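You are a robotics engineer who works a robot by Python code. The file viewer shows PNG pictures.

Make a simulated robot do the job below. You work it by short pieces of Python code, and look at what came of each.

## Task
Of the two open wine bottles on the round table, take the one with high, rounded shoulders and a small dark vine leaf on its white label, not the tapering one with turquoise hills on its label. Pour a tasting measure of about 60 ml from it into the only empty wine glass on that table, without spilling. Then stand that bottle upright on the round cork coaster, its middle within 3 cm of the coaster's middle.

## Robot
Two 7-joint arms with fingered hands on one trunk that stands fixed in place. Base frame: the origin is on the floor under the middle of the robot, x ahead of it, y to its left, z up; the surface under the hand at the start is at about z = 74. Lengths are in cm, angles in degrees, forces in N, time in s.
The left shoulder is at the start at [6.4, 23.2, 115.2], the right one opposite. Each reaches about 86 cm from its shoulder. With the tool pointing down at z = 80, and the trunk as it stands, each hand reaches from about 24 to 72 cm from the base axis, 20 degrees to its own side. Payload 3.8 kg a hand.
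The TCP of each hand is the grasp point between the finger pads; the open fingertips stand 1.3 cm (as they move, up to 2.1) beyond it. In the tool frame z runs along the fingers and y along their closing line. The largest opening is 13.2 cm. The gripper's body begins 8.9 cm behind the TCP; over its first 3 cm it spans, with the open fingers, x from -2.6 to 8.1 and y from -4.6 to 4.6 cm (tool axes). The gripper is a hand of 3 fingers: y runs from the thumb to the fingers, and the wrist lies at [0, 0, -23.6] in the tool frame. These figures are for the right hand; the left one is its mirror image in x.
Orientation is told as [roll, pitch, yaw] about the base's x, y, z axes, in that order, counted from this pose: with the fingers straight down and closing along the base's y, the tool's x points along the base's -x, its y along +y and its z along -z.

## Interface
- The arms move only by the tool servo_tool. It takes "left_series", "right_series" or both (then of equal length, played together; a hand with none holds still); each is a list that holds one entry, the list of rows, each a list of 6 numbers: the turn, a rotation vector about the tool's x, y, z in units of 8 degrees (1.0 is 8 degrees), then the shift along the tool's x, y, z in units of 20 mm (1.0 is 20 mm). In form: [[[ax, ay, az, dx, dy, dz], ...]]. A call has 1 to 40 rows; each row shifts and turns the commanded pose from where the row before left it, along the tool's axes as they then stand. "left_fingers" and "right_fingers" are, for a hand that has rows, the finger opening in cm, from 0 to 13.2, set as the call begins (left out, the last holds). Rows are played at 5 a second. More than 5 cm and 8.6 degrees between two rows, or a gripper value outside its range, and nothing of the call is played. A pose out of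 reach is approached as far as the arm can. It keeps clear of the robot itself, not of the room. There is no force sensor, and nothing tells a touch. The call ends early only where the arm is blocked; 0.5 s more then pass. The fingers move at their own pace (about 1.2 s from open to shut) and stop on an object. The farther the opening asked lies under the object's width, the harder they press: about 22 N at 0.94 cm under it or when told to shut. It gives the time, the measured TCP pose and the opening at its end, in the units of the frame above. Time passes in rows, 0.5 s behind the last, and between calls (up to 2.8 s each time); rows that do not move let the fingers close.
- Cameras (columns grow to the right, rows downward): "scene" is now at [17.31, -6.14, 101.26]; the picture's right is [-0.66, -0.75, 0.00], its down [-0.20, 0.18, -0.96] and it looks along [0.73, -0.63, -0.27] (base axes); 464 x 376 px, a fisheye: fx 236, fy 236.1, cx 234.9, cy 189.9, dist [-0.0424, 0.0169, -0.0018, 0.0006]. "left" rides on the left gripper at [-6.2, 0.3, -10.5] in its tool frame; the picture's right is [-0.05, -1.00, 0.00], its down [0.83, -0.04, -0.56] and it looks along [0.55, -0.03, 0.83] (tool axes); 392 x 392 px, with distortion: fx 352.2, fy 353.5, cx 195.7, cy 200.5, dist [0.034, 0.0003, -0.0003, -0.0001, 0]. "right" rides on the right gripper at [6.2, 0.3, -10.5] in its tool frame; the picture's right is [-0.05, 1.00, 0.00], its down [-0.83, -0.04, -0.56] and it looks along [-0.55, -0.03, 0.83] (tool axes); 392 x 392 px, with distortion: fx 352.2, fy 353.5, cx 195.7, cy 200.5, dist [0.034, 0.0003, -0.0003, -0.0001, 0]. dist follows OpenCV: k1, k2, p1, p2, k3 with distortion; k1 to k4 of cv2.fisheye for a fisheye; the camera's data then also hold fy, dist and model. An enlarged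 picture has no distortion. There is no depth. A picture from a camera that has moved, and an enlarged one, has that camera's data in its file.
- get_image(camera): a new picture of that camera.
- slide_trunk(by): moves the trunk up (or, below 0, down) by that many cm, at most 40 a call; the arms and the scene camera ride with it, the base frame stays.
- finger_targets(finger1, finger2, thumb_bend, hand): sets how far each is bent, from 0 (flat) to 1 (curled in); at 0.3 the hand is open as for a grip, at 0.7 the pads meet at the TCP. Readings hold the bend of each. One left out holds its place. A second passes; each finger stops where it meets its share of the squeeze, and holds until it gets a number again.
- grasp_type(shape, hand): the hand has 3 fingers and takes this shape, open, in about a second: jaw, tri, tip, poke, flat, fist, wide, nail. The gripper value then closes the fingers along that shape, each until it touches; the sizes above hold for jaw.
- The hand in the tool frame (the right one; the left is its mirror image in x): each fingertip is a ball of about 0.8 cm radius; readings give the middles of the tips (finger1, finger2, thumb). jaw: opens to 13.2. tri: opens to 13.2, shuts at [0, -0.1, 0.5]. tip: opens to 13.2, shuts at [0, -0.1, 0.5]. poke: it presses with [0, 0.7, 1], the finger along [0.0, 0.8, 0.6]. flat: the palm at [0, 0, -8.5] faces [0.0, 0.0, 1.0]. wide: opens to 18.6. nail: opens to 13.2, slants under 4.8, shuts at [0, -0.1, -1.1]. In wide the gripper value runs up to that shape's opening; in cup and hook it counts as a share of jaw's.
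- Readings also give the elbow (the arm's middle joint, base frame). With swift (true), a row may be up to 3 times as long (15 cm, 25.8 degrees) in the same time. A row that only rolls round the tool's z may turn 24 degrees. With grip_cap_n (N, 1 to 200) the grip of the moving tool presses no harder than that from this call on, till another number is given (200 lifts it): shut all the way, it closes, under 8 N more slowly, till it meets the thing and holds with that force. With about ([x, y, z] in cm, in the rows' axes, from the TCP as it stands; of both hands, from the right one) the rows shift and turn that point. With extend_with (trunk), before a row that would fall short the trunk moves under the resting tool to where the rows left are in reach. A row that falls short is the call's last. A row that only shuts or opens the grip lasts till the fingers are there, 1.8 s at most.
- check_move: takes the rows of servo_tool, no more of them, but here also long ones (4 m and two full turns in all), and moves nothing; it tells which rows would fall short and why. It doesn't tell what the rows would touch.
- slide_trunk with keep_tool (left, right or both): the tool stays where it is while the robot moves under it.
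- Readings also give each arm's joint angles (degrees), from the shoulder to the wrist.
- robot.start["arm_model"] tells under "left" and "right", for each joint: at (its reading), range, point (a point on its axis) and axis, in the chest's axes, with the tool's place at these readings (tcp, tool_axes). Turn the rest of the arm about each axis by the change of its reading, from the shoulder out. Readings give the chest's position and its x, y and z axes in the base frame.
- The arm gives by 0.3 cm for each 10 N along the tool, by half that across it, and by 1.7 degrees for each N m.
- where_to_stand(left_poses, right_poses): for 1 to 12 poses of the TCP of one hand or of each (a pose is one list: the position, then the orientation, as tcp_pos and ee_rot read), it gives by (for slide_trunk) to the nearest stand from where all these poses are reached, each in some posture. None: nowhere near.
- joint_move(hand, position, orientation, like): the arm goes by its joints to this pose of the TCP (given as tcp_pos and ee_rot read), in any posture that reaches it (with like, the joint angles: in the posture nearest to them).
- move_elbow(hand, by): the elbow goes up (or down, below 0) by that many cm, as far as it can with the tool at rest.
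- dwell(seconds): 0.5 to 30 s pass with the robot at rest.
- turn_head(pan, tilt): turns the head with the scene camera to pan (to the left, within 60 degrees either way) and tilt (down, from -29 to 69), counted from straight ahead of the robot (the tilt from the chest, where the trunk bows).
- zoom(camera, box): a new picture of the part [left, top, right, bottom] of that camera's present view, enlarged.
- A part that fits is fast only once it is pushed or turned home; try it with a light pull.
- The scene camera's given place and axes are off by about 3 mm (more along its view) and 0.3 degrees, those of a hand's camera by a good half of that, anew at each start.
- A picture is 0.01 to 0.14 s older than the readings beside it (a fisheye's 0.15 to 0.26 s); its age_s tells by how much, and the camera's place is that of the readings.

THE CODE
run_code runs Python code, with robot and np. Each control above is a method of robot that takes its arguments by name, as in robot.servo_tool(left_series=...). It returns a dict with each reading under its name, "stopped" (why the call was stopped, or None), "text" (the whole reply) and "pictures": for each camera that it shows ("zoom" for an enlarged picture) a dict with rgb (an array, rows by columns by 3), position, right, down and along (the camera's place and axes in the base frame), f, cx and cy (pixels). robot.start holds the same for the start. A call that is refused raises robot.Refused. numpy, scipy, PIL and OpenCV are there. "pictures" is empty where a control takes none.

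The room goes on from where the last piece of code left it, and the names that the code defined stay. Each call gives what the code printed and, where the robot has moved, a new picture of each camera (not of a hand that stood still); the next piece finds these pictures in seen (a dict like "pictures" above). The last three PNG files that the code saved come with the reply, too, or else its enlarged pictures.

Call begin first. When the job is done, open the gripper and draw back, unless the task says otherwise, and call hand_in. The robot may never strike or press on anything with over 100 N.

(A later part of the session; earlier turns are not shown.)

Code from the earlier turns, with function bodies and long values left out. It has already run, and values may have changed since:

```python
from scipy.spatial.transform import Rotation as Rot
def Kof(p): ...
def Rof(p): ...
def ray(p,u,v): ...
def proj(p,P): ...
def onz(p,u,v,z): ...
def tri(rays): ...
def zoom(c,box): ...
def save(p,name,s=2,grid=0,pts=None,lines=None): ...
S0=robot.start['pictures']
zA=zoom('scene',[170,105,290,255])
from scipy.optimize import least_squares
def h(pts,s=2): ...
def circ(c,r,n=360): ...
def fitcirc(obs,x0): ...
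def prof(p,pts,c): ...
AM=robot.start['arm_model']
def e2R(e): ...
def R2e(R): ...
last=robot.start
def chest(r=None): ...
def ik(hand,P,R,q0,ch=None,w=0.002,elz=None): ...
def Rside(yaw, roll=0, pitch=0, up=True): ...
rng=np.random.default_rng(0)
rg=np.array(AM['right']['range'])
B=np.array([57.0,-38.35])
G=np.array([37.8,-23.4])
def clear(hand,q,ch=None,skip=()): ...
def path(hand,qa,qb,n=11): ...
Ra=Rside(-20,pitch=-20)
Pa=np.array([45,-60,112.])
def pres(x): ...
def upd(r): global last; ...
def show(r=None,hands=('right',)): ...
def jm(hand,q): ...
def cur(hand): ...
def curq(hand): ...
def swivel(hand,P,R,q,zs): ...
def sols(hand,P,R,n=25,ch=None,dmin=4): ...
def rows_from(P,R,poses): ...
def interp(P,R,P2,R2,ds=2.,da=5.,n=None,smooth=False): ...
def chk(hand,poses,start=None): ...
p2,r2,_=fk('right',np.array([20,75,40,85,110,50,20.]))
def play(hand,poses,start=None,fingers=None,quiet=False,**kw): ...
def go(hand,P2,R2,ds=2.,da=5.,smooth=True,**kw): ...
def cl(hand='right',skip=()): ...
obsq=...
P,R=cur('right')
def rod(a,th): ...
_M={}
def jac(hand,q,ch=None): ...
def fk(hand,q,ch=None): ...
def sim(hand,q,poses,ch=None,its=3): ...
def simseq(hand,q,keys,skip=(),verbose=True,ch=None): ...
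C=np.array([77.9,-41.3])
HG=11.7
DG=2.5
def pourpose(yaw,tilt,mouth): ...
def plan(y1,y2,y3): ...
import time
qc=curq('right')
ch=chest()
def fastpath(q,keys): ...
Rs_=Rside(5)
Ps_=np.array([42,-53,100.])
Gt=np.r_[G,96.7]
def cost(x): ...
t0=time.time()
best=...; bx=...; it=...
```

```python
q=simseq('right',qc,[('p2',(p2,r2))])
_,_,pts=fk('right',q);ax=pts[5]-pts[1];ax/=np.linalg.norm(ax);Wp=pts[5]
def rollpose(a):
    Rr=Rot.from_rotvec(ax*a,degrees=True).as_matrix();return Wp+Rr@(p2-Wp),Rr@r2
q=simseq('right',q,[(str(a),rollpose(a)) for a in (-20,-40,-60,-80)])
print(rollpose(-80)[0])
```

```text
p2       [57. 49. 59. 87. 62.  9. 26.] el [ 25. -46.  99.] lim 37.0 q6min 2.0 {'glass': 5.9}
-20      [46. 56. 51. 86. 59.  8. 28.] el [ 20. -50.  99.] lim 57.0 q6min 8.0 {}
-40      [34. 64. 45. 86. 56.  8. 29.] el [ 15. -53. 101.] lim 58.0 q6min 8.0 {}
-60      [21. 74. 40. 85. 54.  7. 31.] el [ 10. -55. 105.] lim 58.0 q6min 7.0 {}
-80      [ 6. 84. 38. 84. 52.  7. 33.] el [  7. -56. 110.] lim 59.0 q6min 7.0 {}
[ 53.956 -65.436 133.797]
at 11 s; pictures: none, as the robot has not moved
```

```python
R1=Rside(10);Ppre=np.r_[B,74+HG]-R1[:,2]*9
for aa in (-60,-80):
    print(aa)
    q=simseq('right',qc,[('p2',(p2,r2))]+[(str(a),rollpose(a)) for a in (-30,aa)]+[('s1',(np.array([48,-62,116.]),Rside(-5,pitch=-15))),('s2',(np.array([44,-52,102.]),Rside(5))),('s3',(np.array([44,-47,90.]),R1)),('pre',(Ppre,R1))])
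```

```text
-60
p2       [57. 49. 59. 87. 62.  9. 26.] el [ 25. -46.  99.] lim 37.0 q6min 2.0 {'glass': 5.9}
-30      [40. 60. 48. 86. 57.  8. 29.] el [ 17. -51. 100.] lim 57.0 q6min 8.0 {}
-60      [21. 74. 40. 85. 54.  7. 31.] el [ 10. -55. 105.] lim 58.0 q6min 7.0 {}
s1       [ 15.  43.  55. 108.  79. -35.  62.] el [  6. -48.  91.] lim 36.0 q6min 0.0 {'table': 10.0}
s2       [  0.  31.  50. 121.  84. -42.  57.] el [ -3. -43.  87.] lim 23.0 q6min 36.0 {'bottle': 8.7, 'table': 6.6}
s3       [ -0.  17.  42. 114.  96. -43.  27.] el [ -4. -35.  83.] lim 23.0 q6min 41.0 {'glass': 10.5, 'bottle': 7.8, 'table': 2.9}
pre      [  4.   9.  32. 112.  87. -37.  23.] el [ -2. -31.  82.] lim 30.0 q6min 37.0 {'glass': 4.4, 'bottle': 4.9, 'table': 1.1}
-80
p2       [57. 49. 59. 87. 62.  9. 26.] el [ 25. -46.  99.] lim 37.0 q6min 2.0 {'glass': 5.9}
-30      [40. 60. 48. 86. 57.  8. 29.] el [ 17. -51. 100.] lim 57.0 q6min 8.0 {}
-80      [ 6. 84. 38. 84. 50.  7. 34.] el [  7. -56. 110.] lim 58.0 q6min 7.0 {}
s1       [  2.  52.  50. 107.  85. -20.  67.] el [  1. -51.  95.] lim 37.0 q6min 1.0 {}
s2       [-11.  41.  44. 121.  90. -26.  58.] el [ -7. -47.  93.] lim 23.0 q6min 20.0 {'bottle': 8.7}
s3       [ -6.  24.  35. 113. 104. -33.  24.] el [ -6. -39.  86.] lim 24.0 q6min 26.0 {'glass': 10.5, 'bottle': 7.8, 'table': 5.4}
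pre      [ -1.  19.  24. 112.  94. -25.  22.] el [ -4. -36.  83.] lim 31.0 q6min 25.0 {'glass': 4.4, 'bottle': 4.9, 'table': 3.0}
at 11 s; pictures: none, as the robot has not moved
```

```python
def sim_elbow(hand,q,zt,ch=None):
    ch=ch or chest();P,R,pts=fk(hand,q,ch)
    for it in range(2000):
        _,_,J,pts=jac(hand,q,ch);n=np.linalg.svd(J)[2][-1]
        dz=fk(hand,q+n*0.1,ch)[2][3][2]-pts[3][2]
        if abs(zt-pts[3][2])<0.15: break
        q=sim(hand,q+n*0.5*np.sign(dz)*np.sign(zt-pts[3][2]),[(P,R)],ch,its=1)[-1]
    return q
for aa,zt in ((-50,112),(-50,118),(-70,118)):
    print(aa,zt)
    q=simseq('right',qc,[('p2',(p2,r2))]+[(str(a),rollpose(a)) for a in (-30,aa)],verbose=False)
    q=sim_elbow('right',q,zt);print(q.round(0),fk('right',q)[2][3])
    q=simseq('right',q,[('s1',(np.array([48,-62,116.]),Rside(-5,pitch=-15))),('s2',(np.array([44,-52,102.]),Rside(5))),('s3',(np.array([44,-47,90.]),R1)),('pre',(Ppre,R1))])
```

```text
-50 112
[ 1. 87. 39. 84. 96. 31. 13.] [  6.27  -56.609 111.933]
s1       [-14.  65.  46. 106. 139.  -1.  25.] el [ -3. -54. 103.] lim 25.0 q6min 1.0 {}
s2       [-26.  58.  37. 120. 136.  -4.  23.] el [ -9. -52. 102.] lim 24.0 q6min 1.0 {'bottle': 8.7}
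s3       [-13.  37.  26. 113. 129. -18.   7.] el [ -8. -45.  91.] lim 25.0 q6min 5.0 {'glass': 10.5, 'bottle': 7.8, 'table': 10.0}
pre      [ -5.  34.  12. 112. 123.  -9.   4.] el [ -5. -43.  88.] lim 31.0 q6min 9.0 {'glass': 4.4, 'bottle': 4.9, 'table': 5.7}
-50 118
[-24.  96.  48.  83. 106.  44.  17.] [  4.839 -56.272 117.89 ]
s1       [-13.  64.  46. 106. 110.  -2.  53.] el [ -3. -54. 102.] lim 37.0 q6min 2.0 {}
s2       [-23.  54.  38. 120. 108.  -8.  49.] el [ -9. -51. 100.] lim 24.0 q6min 2.0 {'bottle': 8.7}
s3       [ -9.  29.  31. 113. 112. -27.  20.] el [ -8. -41.  88.] lim 24.0 q6min 11.0 {'glass': 10.5, 'bottle': 7.8, 'table': 7.3}
pre      [ -3.  26.  18. 112. 102. -17.  19.] el [ -5. -39.  85.] lim 31.0 q6min 17.0 {'glass': 4.4, 'bottle': 4.9, 'table': 4.8}
-70 118
[-24.  96.  48.  83.  95.  30.  12.] [  4.838 -56.27  117.903]
s1       [-14.  64.  46. 106. 117.  -1.  47.] el [ -3. -54. 103.] lim 38.0 q6min 1.0 {}
s2       [-24.  55.  38. 120. 114.  -7.  44.] el [ -9. -51. 101.] lim 24.0 q6min 2.0 {'bottle': 8.7}
s3       [-10.  31.  30. 113. 114. -25.  18.] el [ -8. -42.  88.] lim 24.0 q6min 9.0 {'glass': 10.5, 'bottle': 7.8, 'table': 7.8}
pre      [ -4.  28.  17. 112. 105. -15.  17.] el [ -5. -40.  86.] lim 31.0 q6min 15.0 {'glass': 4.4, 'bottle': 4.9, 'table': 5.4}
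at 11 s; pictures: none, as the robot has not moved
```

```python
r=go('right',p2,r2,2,5);print(cl())
P,R=cur('right')
r=play('right',[rollpose(a) for a in np.linspace(0,-55,15)[1:]]);print(cl())
r=upd(robot.move_elbow(hand='right',by=10));show();print(cl())
```

```text
t 13.5 stopped None
  right [35.26, -76.85, 141.39] [-162.2, 30.1, -50.1] w 13.21 q [57.3, 48.5, 59.0, 86.8, 60.8, 8.8, 27.0] el [25.25, -46.27, 99.2]
  chest [2.02, -0.03, 113.44]
{'glass': 14.3, 'bottle': 22.0, 'b2': 34.2, 'g3': 28.8, 'g4': 33.9, 'table': 18.8}
t 16.7 stopped None
  right [49.08, -67.68, 139.57] [140.4, 16.4, -85.7] w 13.21 q [24.9, 71.5, 40.7, 85.0, 52.5, 7.4, 32.4] el [11.63, -54.7, 104.04]
  chest [2.01, -0.05, 113.44]
{'glass': 24.6, 'bottle': 29.3, 'b2': 30.9, 'g3': 29.0, 'g4': 33.9, 'table': 23.5}
t 18.4 stopped None
  right [49.12, -67.73, 139.55] [140.5, 16.4, -85.7] w 13.21 q [-1.2, 88.4, 36.9, 83.3, 94.7, 30.9, 13.0] el [6.04, -56.49, 113.58]
  chest [1.74, -0.08, 113.98]
{'glass': 27.6, 'bottle': 29.4, 'b2': 31.0, 'g3': 29.0, 'g4': 33.9, 'table': 32.9}
at 18 s; pictures: scene, right
```

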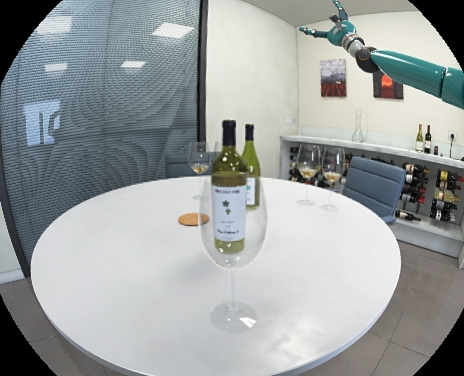

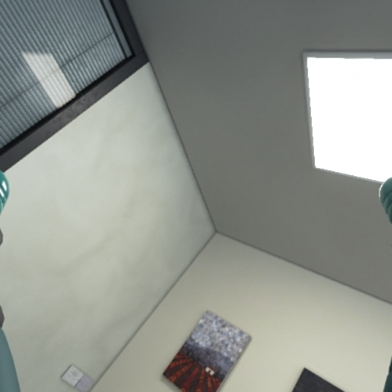

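```python
keys=[('s1',(np.array([48,-62,116.]),Rside(-5,pitch=-15))),('s2',(np.array([44,-54,104.]),Rside(5)))]
simseq('right',curq('right'),keys)
for nm,k in keys:
    r=go('right',*k,3,6);print(cl())
```

```text
s1       [-13.  64.  44. 106. 135.  -1.  28.] el [ -3. -54. 103.] lim 29.0 q6min 1.0 {}
s2       [-26.  59.  40. 117. 134.  -7.  27.] el [ -9. -52. 103.] lim 27.0 q6min 2.0 {'bottle': 9.6}
t 22.6 stopped None
  right [47.78, -61.97, 115.98] [178.8, 75.1, -6.1] w 13.21 q [-14.5, 64.3, 46.0, 106.5, 134.7, -1.0, 29.0] el [-3.41, -54.19, 102.69]
  chest [2.01, 0.05, 113.45]
{'glass': 27.6, 'bottle': 16.4, 'b2': 22.8, 'g3': 20.2, 'g4': 23.0, 'table': 22.2}
t 24.6 stopped None
  right [43.9, -53.93, 104.01] [-102.1, 89.7, 82.9] w 13.21 q [-26.7, 58.3, 42.0, 117.5, 131.8, -7.7, 30.1] el [-9.47, -52.53, 103.05]
  chest [2.02, 0.05, 113.46]
{'glass': 18.3, 'bottle': 9.7, 'b2': 22.8, 'g3': 19.5, 'g4': 23.2, 'table': 22.4}
at 25 s; pictures: scene, right
```

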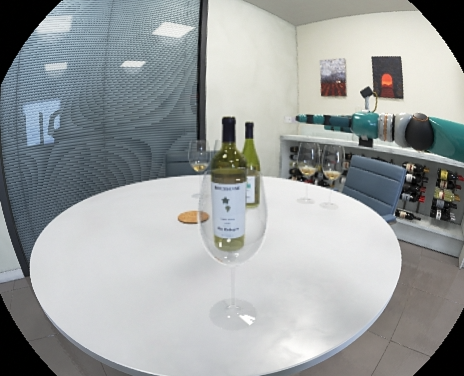

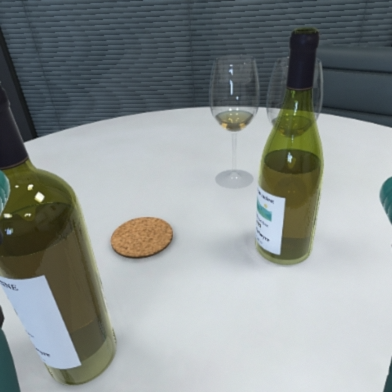

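```python
V1=dict(seen)
zK=zoom('right',[102,197,182,277]); save(zK,'a.png',2,50)
zH=zoom('scene',[285,60,445,190]); save(zH,'b.png',2,50)
zB2=zoom('right',[0,160,230,390]); save(zB2,'c.png',2,50)
```

```text
at 25 s; pictures: a.png, b.png, c.png
```

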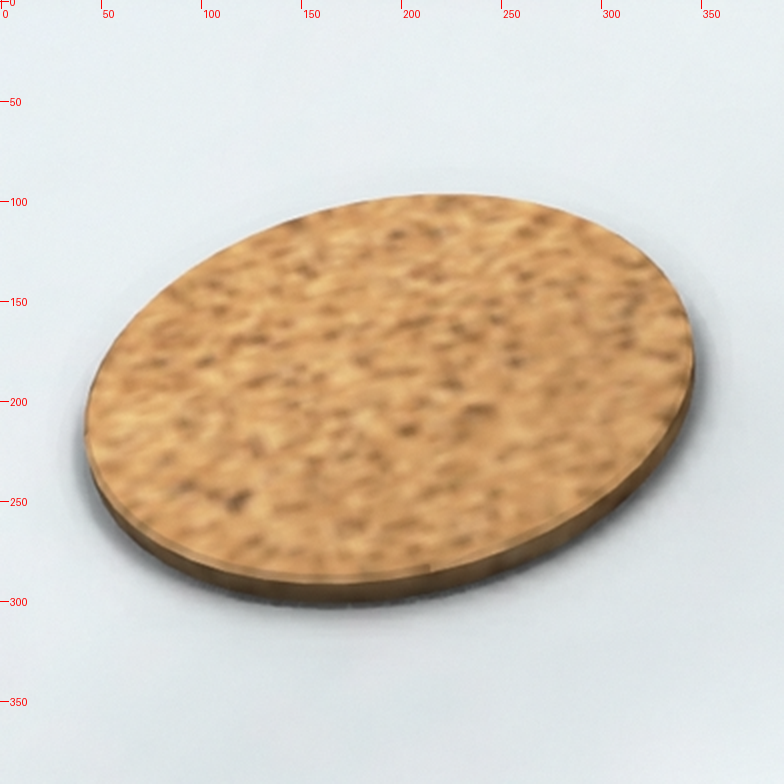

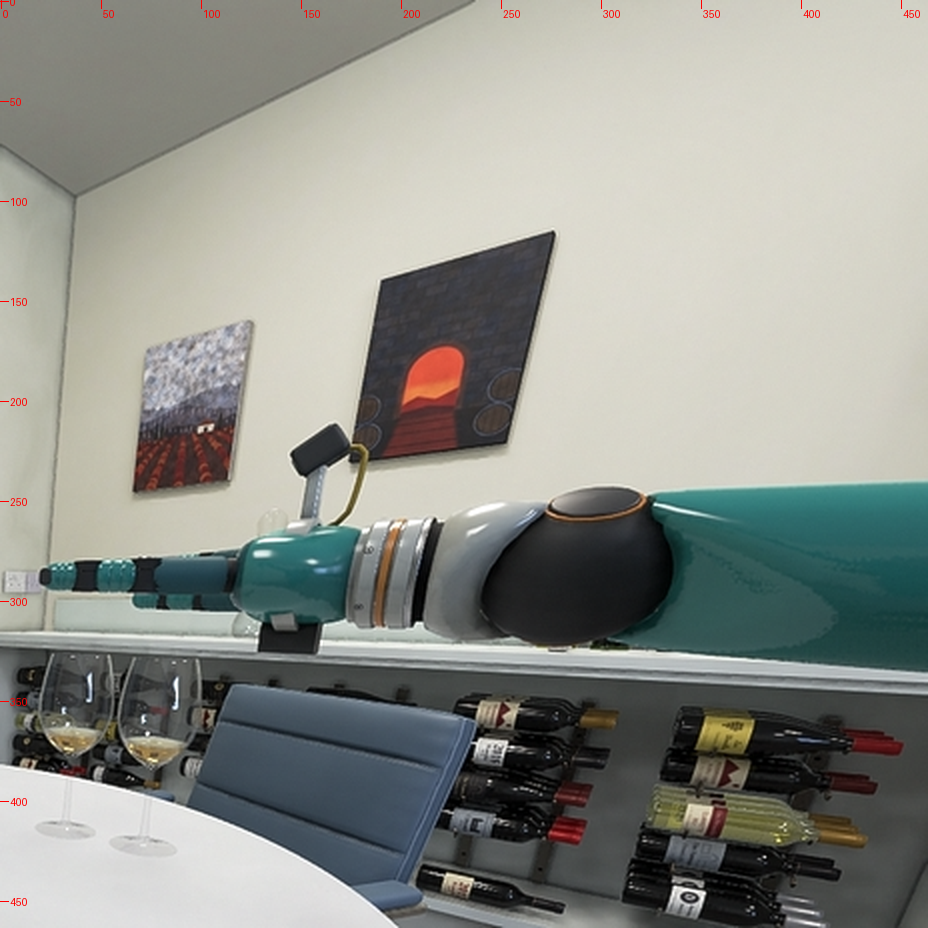

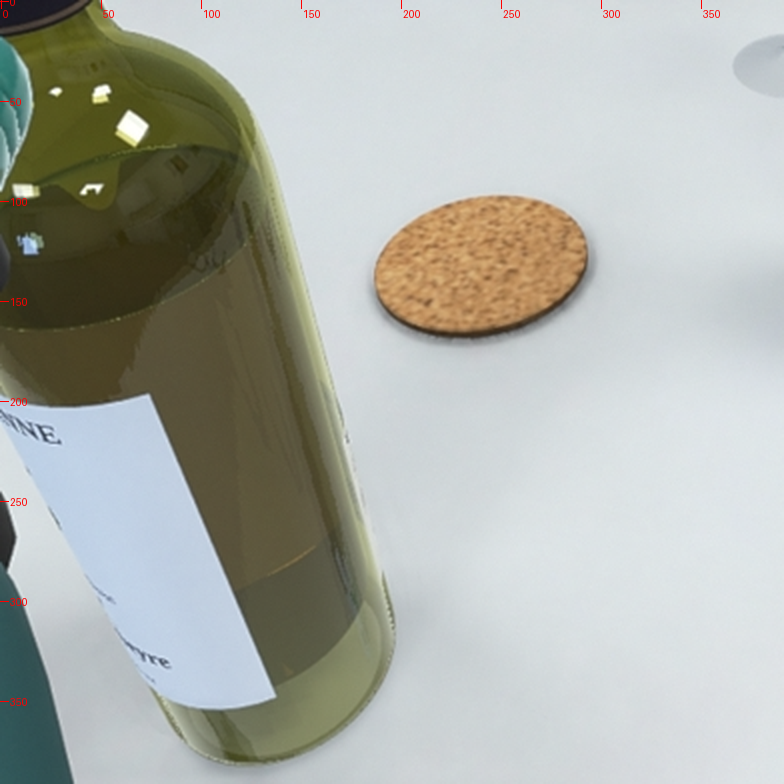

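```python
co=fitcirc([(zK,h([(84,425),(445,194),(694,350),(335,583),(200,262),(600,225),(590,498),(150,535)])),(zA,h([(155,678),(346,674),(255,640),(245,711)]))],[77.9,-41.3,74.6,5]);print('coaster',co)
co2=fitcirc([(zK,h([(84,425),(445,194),(694,350),(335,583),(200,262),(600,225),(590,498),(150,535)]))],[77.9,-41.3,74.6,5]);print(co2)
print(onz(zK,*h([(389,388)])[0],74.5), onz(zK,*h([(335,604)])[0],74.0), onz(zK,*h([(335,583)])[0],74.5))
print(zK['position'],zK['along'])
r=upd(robot.move_elbow(hand='right',by=14));show();print(cl())
for b in (0.1,0.3,0.4,0.5,0.6,0.7):
    r=upd(robot.finger_targets(finger1=b,finger2=b,thumb_bend=b,hand='right'));print(b,r['right_fingertips'],r['right_bend'],r['right_gripper_width'])
r=upd(robot.grasp_type(shape='jaw',hand='right'));print(r['right_fingertips'],r['right_bend'],r['right_gripper_width'])
```

```text
coaster (array([ 76.734, -40.688,  74.426,   5.005]), np.float64(0.032466210382778866))
(array([ 53.379, -48.521,  93.646,   2.308]), np.float64(0.015751125485232664))
[ 76.268 -40.789  74.5  ] [ 71.687 -40.861  74.   ] [ 71.617 -40.953  74.5  ]
[ 33.32 -55.25 110.15] [ 0.827  0.103 -0.553]
t 25.9 stopped None
  right [43.89, -53.95, 104.06] [-106.7, 89.7, 78.3] w 13.21 q [-29.7, 61.1, 41.4, 117.2, 162.3, -5.5, 1.3] el [-9.51, -52.79, 104.87]
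  chest [2.02, 0.01, 113.43]
{'glass': 18.4, 'bottle': 9.7, 'b2': 22.8, 'g3': 19.4, 'g4': 23.1, 'table': 24.0}
0.1 [[1.21, 9.34, -0.61], [-1.26, 9.44, -0.59], [0.01, -9.18, -0.65]] [0.1, 0.1, 0.1] 17.21
0.3 [[1.21, 7.55, 0.49], [-1.24, 7.48, 0.49], [0.0, -7.54, 0.32]] [0.29, 0.3, 0.26] 13.55
0.4 [[1.2, 6.12, 0.52], [-1.16, 6.02, 0.49], [0.01, -7.07, 0.24]] [0.38, 0.39, 0.34] 11.63
0.5 [[1.19, 4.11, 0.42], [-1.19, 4.2, 0.61], [0.03, -4.14, 0.42]] [0.5, 0.5, 0.5] 6.97
0.6 [[1.24, 2.51, 0.48], [-1.23, 2.54, 0.58], [0.01, -2.62, 0.42]] [0.6, 0.6, 0.6] 3.7
0.7 [[1.24, 0.85, 0.67], [-1.16, 0.92, 0.56], [0.01, -0.91, 0.34]] [0.7, 0.69, 0.7] 0.61
[[1.19, 5.39, 0.73], [-1.16, 5.43, 0.71], [-0.07, -5.52, 0.53]] [0.42, 0.42, 0.47] 9.28
at 33 s; pictures: scene, right
```

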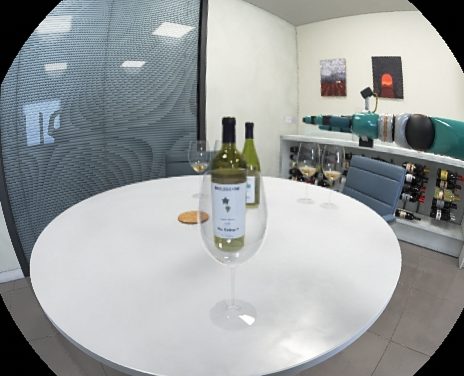

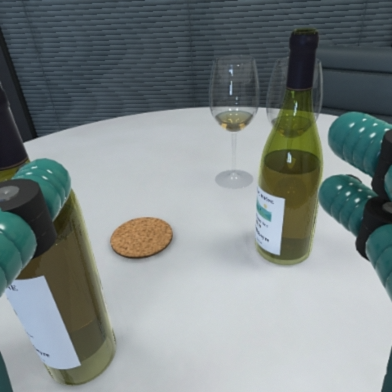

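```python
C=np.array([76.55,-40.72])
P,R=cur('right');Wp=P-R[:,2]*23.6
for yw,pt in ((-15,0),(-20,-10),(-25,-10)):
    Rn=Rside(yw,pitch=pt);print(yw,pt)
    q=simseq('right',curq('right'),[('yaw',(Wp+Rn[:,2]*23.6,Rn))])
    q=sim_elbow('right',q,120);print(q.round(0),fk('right',q)[2][3])
    q=simseq('right',q,[('s2',(np.array([45,-52,102.]),Rside(5))),('s3',(np.array([44,-47,90.]),R1)),('pre',(Ppre,R1))])
```

```text
-15 0
yaw      [-30.  61.  41. 117. 162.  15.   1.] el [ -9. -53. 105.] lim 2.0 q6min 0.0 {'bottle': 10.1}
[-64.  84.  48. 116. 122.  37.  62.] [ -4.966 -54.955 119.869]
s2       [-59.  87.  41. 117.  95.  34.  82.] el [ -3. -56. 119.] lim 3.0 q6min 34.0 {'bottle': 7.8}
s3       [-19.  94. -17. 112.  91.  53.  77.] el [  4. -57. 114.] lim 8.0 q6min 37.0 {'glass': 10.5, 'bottle': 7.6, 'table': 10.0}
pre      [ -0.  76. -25. 112.  94.  40.  59.] el [  4. -55. 103.] lim 31.0 q6min 40.0 {'glass': 4.4, 'bottle': 4.9, 'table': 5.7}
-20 -10
yaw      [-22.  54.  43. 118. 158.  16.  -3.] el [ -9. -51. 100.] lim 2.0 q6min 1.0 {'bottle': 10.2}
[-64.  84.  48. 116. 122.  48.  62.] [ -4.919 -54.954 119.938]
s2       [-65.  89.  44. 117.  96.  38.  83.] el [ -2. -55. 120.] lim 1.0 q6min 38.0 {'bottle': 7.8}
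s3       [-74. 127.  17. 108. 109.  84.  83.] el [ 17. -52. 120.] lim -8.0 q6min 42.0 {'glass': 10.5, 'bottle': 7.6, 'table': 10.0}
pre      [-84. 143.  27. 106. 122.  90.  78.] el [ 24. -48. 115.] lim -18.0 q6min 86.0 {'glass': 4.4, 'bottle': 4.9, 'table': 5.7}
-25 -10
yaw      [-22.  54.  43. 118. 157.  21.  -3.] el [ -9. -51. 100.] lim 2.0 q6min 1.0 {'bottle': 10.2}
[-64.  84.  48. 116. 128.  51.  57.] [ -4.95  -54.955 119.889]
s2       [-64.  89.  43. 117.  96.  38.  83.] el [ -2. -55. 120.] lim 2.0 q6min 38.0 {'bottle': 7.8}
s3       [-73. 128.  16. 109. 109.  85.  84.] el [ 17. -52. 120.] lim -7.0 q6min 41.0 {'glass': 10.5, 'bottle': 7.6, 'table': 10.0}
pre      [-83. 143.  26. 106. 122.  90.  78.] el [ 24. -48. 115.] lim -17.0 q6min 86.0 {'glass': 4.4, 'bottle': 4.9, 'table': 5.7}
at 33 s; pictures: none, as the robot has not moved
```

```python
Rn=Rside(-15)
k1=[('yaw',(Wp+Rn[:,2]*23.6,Rn)),('low',(np.array([47,-56,90.]),Rn))]
q=simseq('right',curq('right'),k1)
for zt in (106,110):
    q_=sim_elbow('right',q,zt);print(q_.round(0),fk('right',q_)[2][3])
    q_=simseq('right',q_,[('s3',(np.array([44,-47,88.]),R1)),('pre',(Ppre,R1))])
```

```text
yaw      [-30.  61.  41. 117. 162.  15.   1.] el [ -9. -53. 105.] lim 2.0 q6min 0.0 {'bottle': 10.1}
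low      [ -9.  42.  20. 111. 144.  13.  -7.] el [ -6. -46.  91.] lim 3.0 q6min 13.0 {'bottle': 7.1, 'table': 10.0}
[-15.  76.  -4. 111. 119.  44.  46.] [ -0.484 -55.606 105.935]
s3       [-20.  81.  -9. 109.  80.  42.  79.] el [ -1. -56. 108.] lim 33.0 q6min 39.0 {'glass': 10.5, 'bottle': 6.2, 'table': 8.0}
pre      [ -5.  68. -15. 112.  90.  31.  58.] el [  1. -54. 100.] lim 32.0 q6min 31.0 {'glass': 4.4, 'bottle': 4.9, 'table': 5.7}
[-12.  86. -14. 111. 121.  54.  53.] [  2.825 -56.489 109.883]
s3       [-15.  89. -19. 110.  87.  51.  77.] el [  3. -57. 111.] lim 33.0 q6min 51.0 {'glass': 10.5, 'bottle': 6.2, 'table': 8.0}
pre      [ -0.  76. -25. 112.  94.  39.  58.] el [  3. -55. 103.] lim 32.0 q6min 39.0 {'glass': 4.4, 'bottle': 4.9, 'table': 5.7}
at 33 s; pictures: none, as the robot has not moved
```

```python
r=go('right',*k1[0][1],2,4,fingers=13.2);print(cl())
r=go('right',*k1[1][1],2,4);print(cl())
r=upd(robot.move_elbow(hand='right',by=float(110-last['right_elbow'][2])));show();print(cl())
```

```text
t 36.1 stopped None
  right [43.35, -62.19, 103.94] [161.2, 89.8, -33.7] w 13.19 q [-35.6, 66.8, 40.2, 116.2, 142.0, 17.8, 26.0] el [-8.69, -53.64, 108.57]
  chest [1.91, 0.06, 113.56]
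{'glass': 24.9, 'bottle': 14.3, 'b2': 22.9, 'g3': 14.3, 'g4': 20.1, 'table': 23.9}
t 39.2 stopped None
  right [46.98, -55.93, 90.02] [-39.6, 89.9, 125.3] w 13.19 q [-12.4, 53.7, 12.5, 110.9, 123.7, 22.7, 22.3] el [-5.08, -50.74, 96.37]
  chest [2.03, -0.01, 113.49]
{'glass': 18.4, 'bottle': 7.1, 'b2': 21.5, 'g3': 16.3, 'g4': 20.3, 'table': 10.2}
t 40.8 stopped None
  right [46.94, -55.94, 90.02] [-16.3, 89.9, 148.7] w 13.19 q [-13.7, 85.7, -10.9, 111.6, 121.1, 52.6, 51.9] el [2.28, -56.52, 109.6]
  chest [2.15, 0.08, 113.08]
{'glass': 18.3, 'bottle': 7.1, 'b2': 21.7, 'g3': 16.4, 'g4': 20.5, 'table': 10.0}
at 41 s; pictures: scene, right
```

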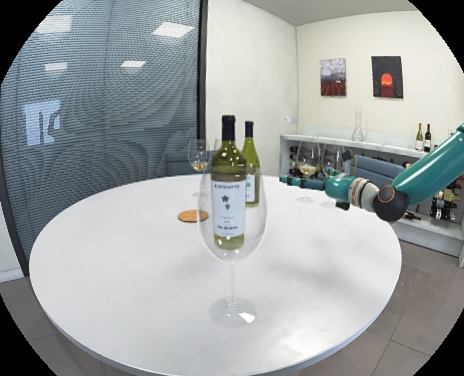

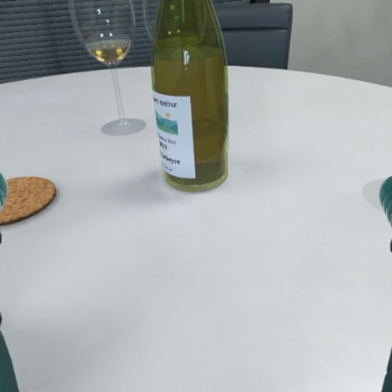

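```python
CAM={'left':(np.array([-6.2,0.3,-10.5]),np.array([[-0.05,-1,0],[0.83,-0.04,-0.56],[0.55,-0.03,0.83]]))}
pl=S0['left'];Pl,Rl=np.array(robot.start['left_tcp_pos']),e2R(robot.start['left_ee_rot'])
CAM['left']=(Rl.T@(pl['position']-Pl),Rof(pl)@Rl);print(CAM['left'])
def lookpose(cam,target,upright=False):
    a=np.array(target,float)-cam;a/=np.linalg.norm(a)
    dn=np.array([0,0,-1.]) if upright else np.array([0,0,1.]);dn=dn-a*(dn@a);dn/=np.linalg.norm(dn)
    Rc=np.array([np.cross(dn,a),dn,a]);U,_,Vt=np.linalg.svd(Rc.T@CAM['left'][1]);R=U@Vt
    return cam-R@CAM['left'][0],R
for az in (60,75,90):
    cam=np.r_[G+28*np.array([np.cos(np.radians(az)),np.sin(np.radians(az))]),91]
    Pv,Rv=lookpose(cam,np.r_[G,91]);print(az,Pv,R2e(Rv))
    q=simseq('left',curq('left'),[('mid',(Pv+[0,4,18],Rv)),('view',(Pv,Rv))])
```

```text
(array([ -6.2  ,   0.312, -10.591]), array([[-0.051, -0.999,  0.001],
       [ 0.83 , -0.043, -0.556],
       [ 0.555, -0.028,  0.831]]))
60 [45.677 -9.767 90.277] [-4.42  56.133 54.747]
mid      [112.  50. -77.  82. -27.  69.  14.] el [ 37.  34. 120.] lim 9.0 q6min 69.0 {}
view     [ 98.  38. -82.  76. -34.  59.   2.] el [ 38.  31. 110.] lim 47.0 q6min 59.0 {'glass': 10.2}
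75 [41.88  -8.192 90.277] [-4.42  56.133 69.747]
mid      [114.  64. -80. 107. -32.  47.  30.] el [ 33.  41. 122.] lim 9.0 q6min 47.0 {}
view     [ 98.  51. -88. 102. -41.  33.  20.] el [ 36.  37. 112.] lim 37.0 q6min 33.0 {'glass': 10.2}
90 [37.805 -7.655 90.277] [-4.42  56.133 84.747]
mid      [124.  73. -90. 128. -47.  25.  57.] el [ 29.  44. 126.] lim 9.0 q6min 25.0 {}
view     [ 119.   52. -116.  123.  -65.   -4.   59.] el [ 36.  36. 122.] lim 15.0 q6min 0.0 {'glass': 10.2}
at 41 s; pictures: none, as the robot has not moved
```

```python
az=60
cam=np.r_[G+28*np.array([np.cos(np.radians(az)),np.sin(np.radians(az))]),91]
Pv,Rv=lookpose(cam,np.r_[G,91])
r=go('left',Pv+[2,5,18],Rv,2.5,5);print(cl('left'))
r=go('left',Pv+[2,4,2],Rv,2.5,5);print(cl('left'))
r=go('left',Pv,Rv,2,5);print(cl('left'))
```

```text
t 46.0 stopped None
  left [47.74, -4.49, 108.06] [-3.9, 56.1, 55.1] w 13.19 q [111.7, 48.8, -77.1, 76.0, -26.9, 73.5, 11.4] el [36.94, 33.68, 119.72]
  chest [2.12, 0.1, 113.07]
{'glass': 18.5, 'bottle': 24.2, 'b2': 51.0, 'g3': 70.1, 'g4': 69.6, 'table': 31.2}
t 48.3 stopped None
  left [47.62, -5.87, 92.19] [-4.7, 56.3, 54.7] w 13.19 q [97.7, 42.3, -80.9, 74.5, -32.9, 64.1, 0.1] el [37.69, 32.81, 111.34]
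  chest [2.04, -0.0, 113.27]
{'glass': 14.1, 'bottle': 22.5, 'b2': 49.6, 'g3': 67.9, 'g4': 67.4, 'table': 15.4}
t 49.6 stopped None
  left [45.79, -9.74, 90.4] [-4.5, 56.1, 54.4] w 13.19 q [97.1, 37.9, -81.9, 75.6, -34.7, 59.3, 2.0] el [37.84, 30.32, 110.18]
  chest [2.04, -0.0, 113.27]
{'glass': 10.1, 'bottle': 19.1, 'b2': 46.9, 'g3': 64.1, 'g4': 64.0, 'table': 13.4}
at 50 s; pictures: scene, right, left
```

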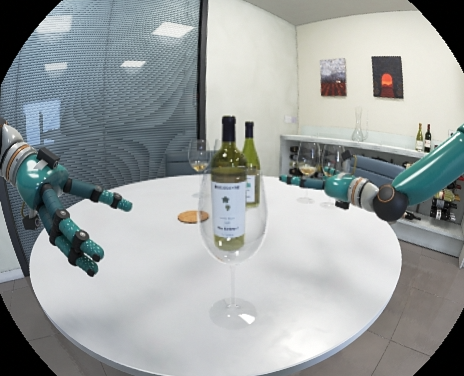

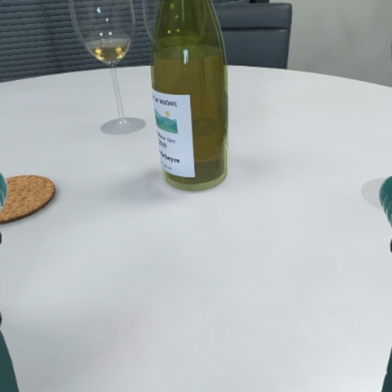

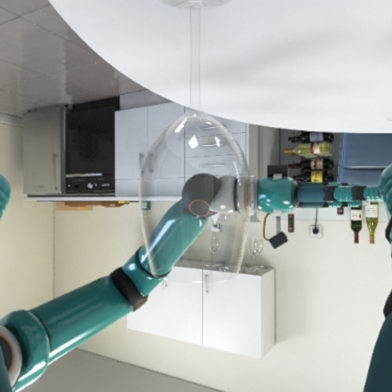

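```python
def flip(p):
    q=dict(p);H,W=p['rgb'].shape[:2];q['rgb']=p['rgb'][::-1,::-1].copy();q['right']=-np.array(p['right']);q['down']=-np.array(p['down']);q['cx']=W-1-p['cx'];q['cy']=H-1-p['cy'];return q
zL=flip(zoom('left',[100,100,290,290]));save(zL,'a.png',2.5,50)
zL2=flip(zoom('left',[140,95,250,205]));save(zL2,'b.png',2.5,50)
zS=zoom('scene',[190,195,280,285]);save(zS,'c.png',2,50)
print(zL['position'],zL['along'],zL['f'],zL2['f'])
```

```text
[51.84  0.89 91.12] [-0.502 -0.865  0.002] 728.3 1255.9
at 50 s; pictures: a.png, b.png, c.png
```

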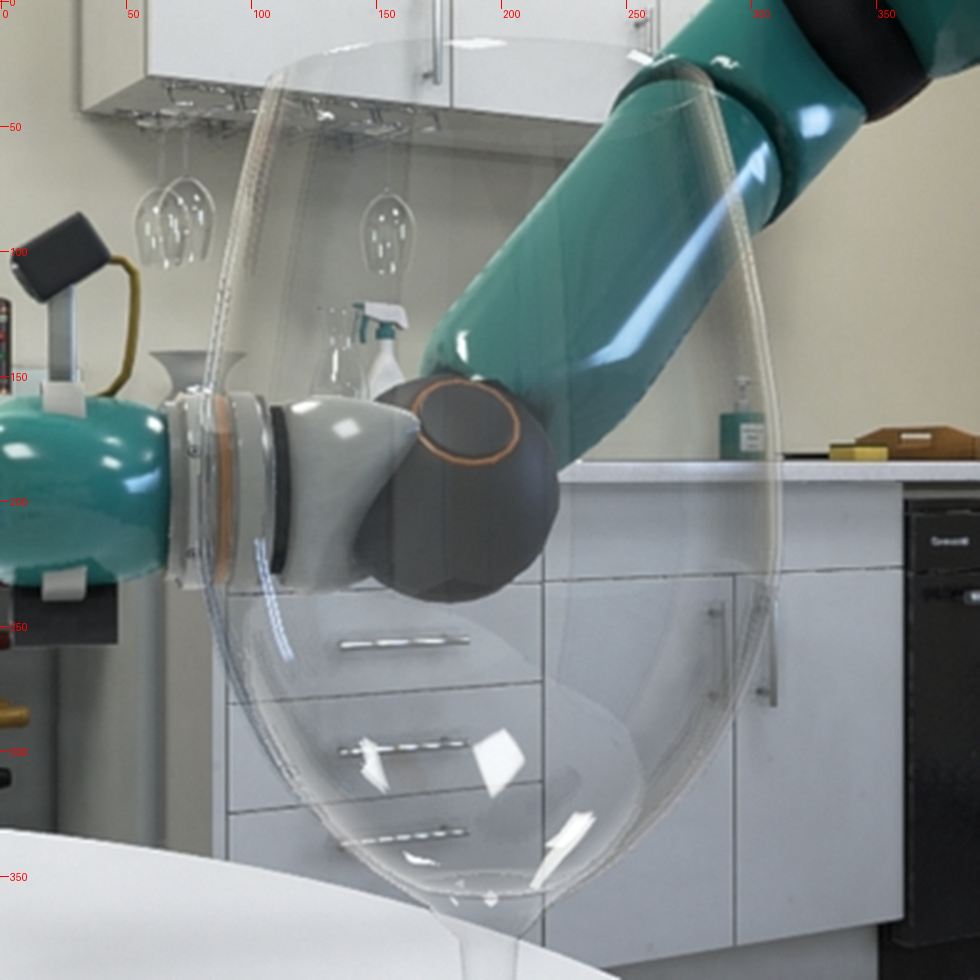

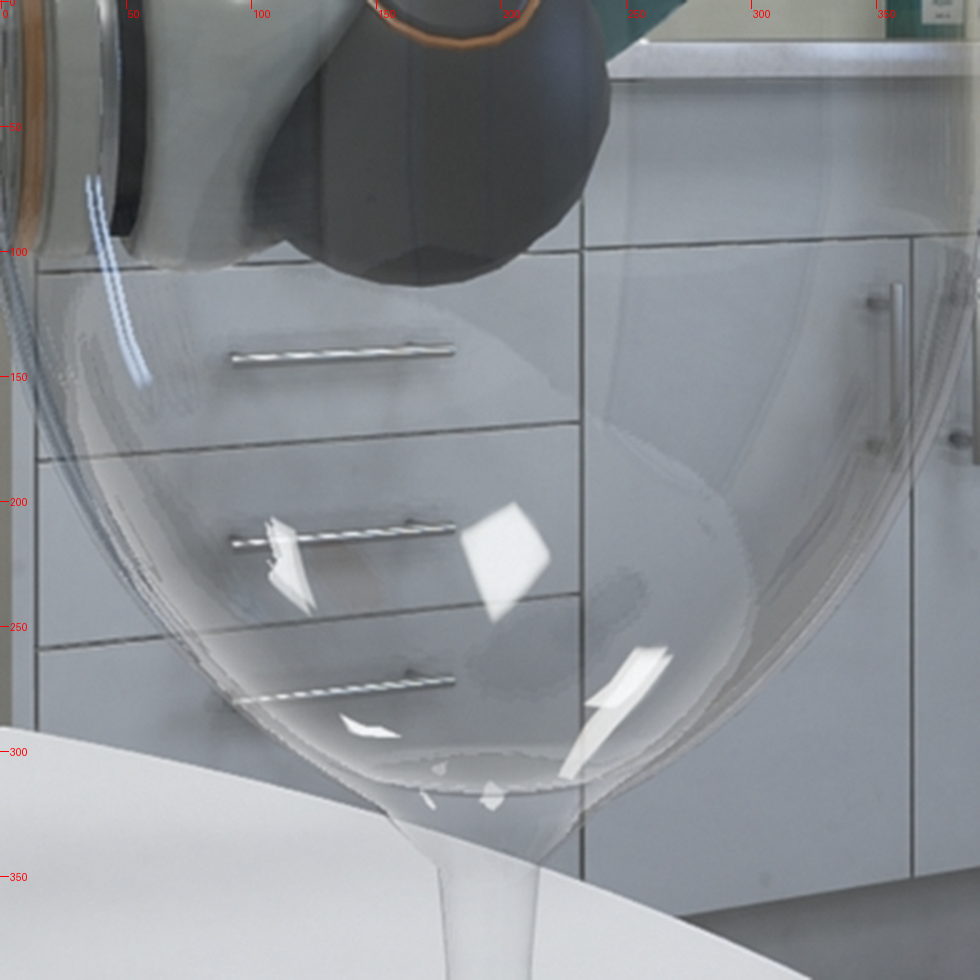

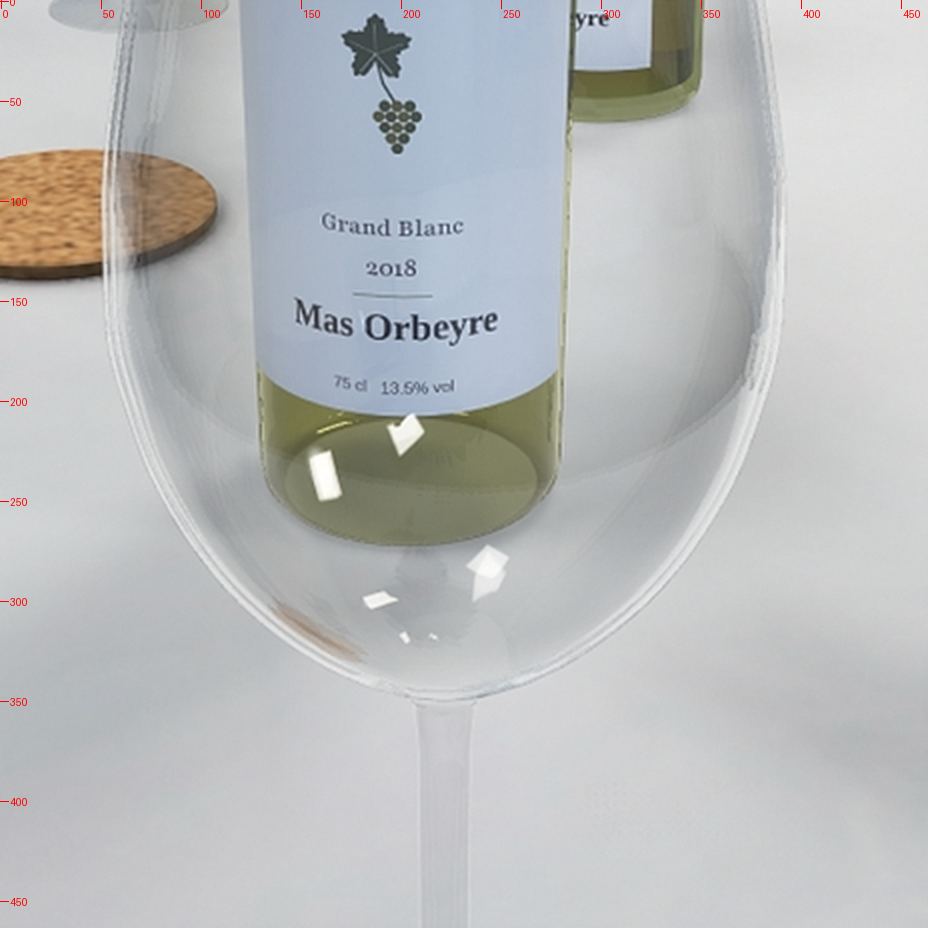

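```python
from scipy.interpolate import PchipInterpolator, CubicSpline
obsG=[(zL,h([(268,75),(245,160),(222,260),(207,360),(198,480),(202,580),(222,660),(250,725),(290,790),(340,845),(400,888),(712,80),(735,160),(760,260),(776,360),(783,480),(778,580),(760,660),(730,730),(690,790),(640,845),(580,888)],2.5)),
 (zL2,h([(35,430),(80,520),(130,595),(200,670),(270,733),(330,777),(385,812),(940,430),(900,505),(850,585),(780,665),(710,730),(650,775),(585,812)],2.5)),
 (zS,h([(104,150),(103,280),(118,390),(150,480),(200,565),(270,640),(350,683),(445,702),(540,678),(620,625),(690,550),(740,465),(772,380),(787,260),(786,150)],2))]
zk=np.array([84.3,84.8,85.5,86.5,88,90,92,94,96.7]);zz=np.linspace(84.3,96.7,400)
def gres(x):
    rz=CubicSpline(zk,x[:9])(zz);o_=[]
    for k,(p,pts) in enumerate(obsG):
        c=G+np.array(p['right'][:2])*x[9 if k<2 else 10];dz=0 if k<2 else x[11]
        for u,v in pts:
            o,d=ray(p,u,v);t=np.linspace(18,42,1500);X=o+t[:,None]*d
            zq=X[:,2]+dz;rr=np.interp(zq,zz,rz,left=0,right=rz[-1]);sl=np.interp(zq,zz,np.gradient(rz,zz))
            o_.append(np.min((np.linalg.norm(X[:,:2]-c,axis=1)-rr)/np.sqrt(1+sl**2)))
    return np.r_[o_,0.02*np.diff(np.diff(x[:9])/np.diff(zk))]
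r_=least_squares(gres,[0.9,1.7,2.5,3.3,4,4.35,4.3,3.9,3.3,0,0,0],diff_step=1e-3,x_scale=1)
print(r_.x,np.sqrt(np.mean(r_.fun**2)));GP=CubicSpline(zk,r_.x[:9])
print(prof(zL2,h([(490,795),(438,865),(540,865),(385,812),(585,812)],2.5),G))
def gvol(zl,wall=0.12,zb=84.6):
    z=np.linspace(zb,zl,300);ri=np.maximum(GP(z)-wall*np.sqrt(1+GP(z,1)**2),0);return np.trapezoid(np.pi*ri**2,z)
for zl in np.arange(86,88.6,0.25): print(zl,GP(zl).round(2),[round(gvol(zl,w,84.55),1) for w in (0.08,0.12,0.16)])
pp=[np.c_[G[0]+s*GP(zz[::12])*zL['right'][0],G[1]+s*GP(zz[::12])*zL['right'][1],zz[::12]] for s in (-1,1)]
save(zL,'a.png',2.5,50,pts=np.vstack(pp))
```

```text
[ 0.81   1.598  2.449  3.28   4.034  4.391  4.34   4.133  3.392  0.112  0.127 -0.011] 0.03393630214612155
[[84.441  0.102]
 [83.818 -0.363]
 [83.818  0.548]
 [84.296 -0.835]
 [84.295  0.95 ]]
86.0 2.91 [np.float64(20.0), np.float64(18.9), np.float64(17.8)]
86.25 3.1 [np.float64(26.6), np.float64(25.3), np.float64(24.0)]
86.5 3.28 [np.float64(34.2), np.float64(32.6), np.float64(31.1)]
86.75 3.44 [np.float64(42.6), np.float64(40.7), np.float64(39.0)]
87.0 3.59 [np.float64(51.7), np.float64(49.7), np.float64(47.7)]
87.25 3.72 [np.float64(61.7), np.float64(59.4), np.float64(57.2)]
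87.5 3.84 [np.float64(72.4), np.float64(69.9), np.float64(67.4)]
87.75 3.94 [np.float64(83.8), np.float64(81.0), np.float64(78.2)]
88.0 4.03 [np.float64(95.7), np.float64(92.7), np.float64(89.7)]
88.25 4.11 [np.float64(108.2), np.float64(104.9), np.float64(101.6)]
88.5 4.18 [np.float64(121.2), np.float64(117.6), np.float64(114.1)]
at 50 s; pictures: a.png
```

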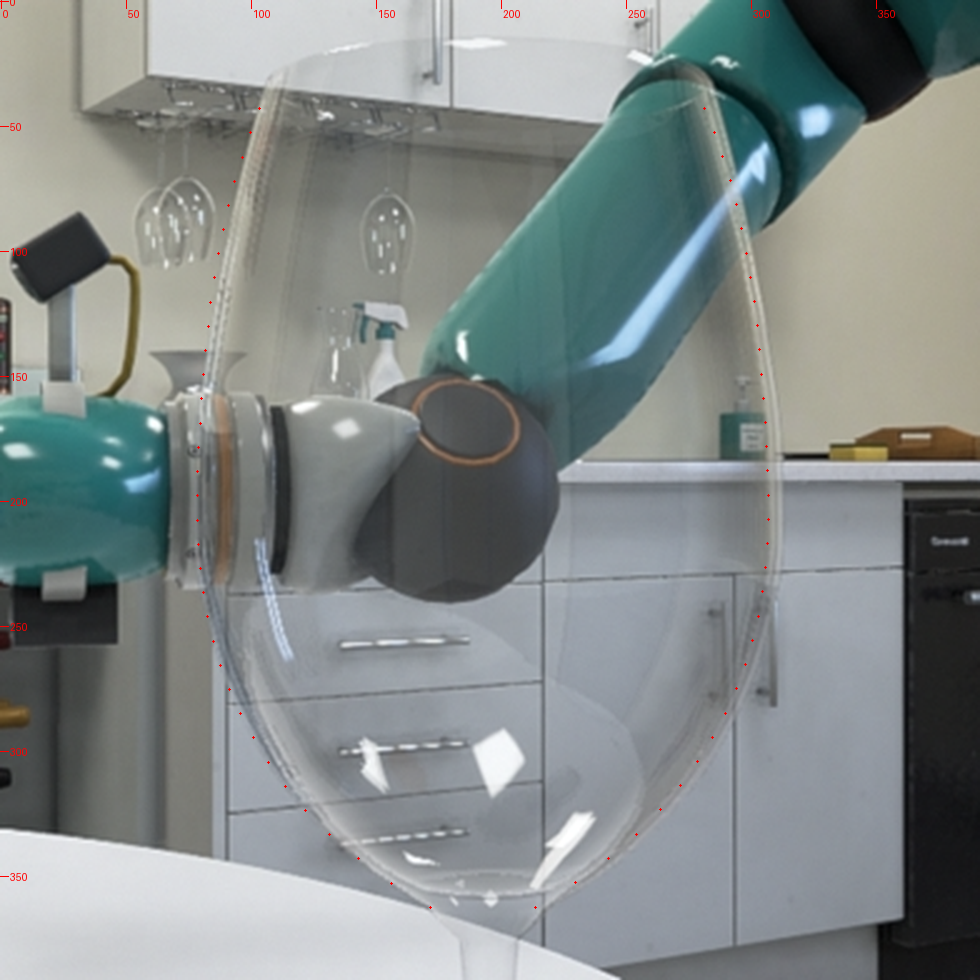

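```python
G=np.array([37.72,-23.42])
kk=[('a',(np.array([42,-52,91.]),Rside(-5))),('b',(np.array([42,-52,91.]),Rside(-5,-90)))]
simseq('right',curq('right'),kk)
r=go('right',*kk[0][1],2,5);r=go('right',*kk[1][1],2,8);print(cl())
def still(hand,n=3,**kw):
    return upd(robot.servo_tool(**{hand+'_series':[[[0.]*6]*n]},**kw))
def boxaround(cam,P,half):
    p=robot.get_image(camera=cam)['pictures'][cam];u,v=proj(p,P)[0];W=p['rgb'].shape[1];H=p['rgb'].shape[0]
    u=np.clip(u,half,W-half);v=np.clip(v,half,H-half);return [u-half,v-half,u+half,v+half]
def toolpts(hand,v): 
    P,R=cur(hand);return P+np.array(v,float)@R.T
a=np.linspace(0,2*np.pi,60)
def ring(zc,rad=3.85): return np.c_[0*a,rad*np.cos(a),zc+rad*np.sin(a)]
ims=[]
for w,nm in ((7.7,'a.png'),(5,'b.png')):
    still('right',8,right_fingers=w);print(last['right_fingertips'])
    zf=flip(zoom('left',boxaround('left',toolpts('right',[[0,0,-5]]),62)))
    save(zf,nm,2.4,0,pts=toolpts('right',np.vstack([ring(-4.6),ring(0),[[0,0,k] for k in range(-12,3)]])));ims.append(zf)
```

```text
a        [-32.  92.  -4. 117. 107.  57.  65.] el [  1. -56. 114.] lim 27.0 q6min 53.0 {'bottle': 7.3, 'table': 10.3}
b        [-27.  99. -14. 118. 110.  66. -22.] el [  5. -56. 117.] lim 26.0 q6min 58.0 {'bottle': 9.4, 'table': 7.5}
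t 51.2 stopped None
  right [41.98, -51.82, 90.86] [22.5, 89.7, -162.3] w 13.19 q [-29.6, 92.1, -7.2, 117.0, 107.3, 57.9, 64.3] el [1.57, -56.65, 114.64]
  chest [1.94, 0.04, 113.7]
t 54.9 stopped None
  right [42.09, -52.23, 91.0] [90.1, 0.1, -95.0] w 13.19 q [-28.2, 98.8, -12.7, 117.2, 109.7, 64.9, -22.2] el [4.18, -56.35, 116.64]
  chest [2.15, 0.13, 113.34]
{'glass': 15.5, 'bottle': 13.7, 'b2': 26.7, 'g3': 27.4, 'g4': 30.7, 'table': 7.5}
[[1.21, 4.63, 0.52], [-1.14, 4.56, 0.54], [0.02, -4.84, 0.38]]
[[1.19, 3.13, 0.41], [-1.15, 3.3, 0.49], [0.02, -3.42, 0.36]]
at 60 s; pictures: scene, right, a.png, b.png
```

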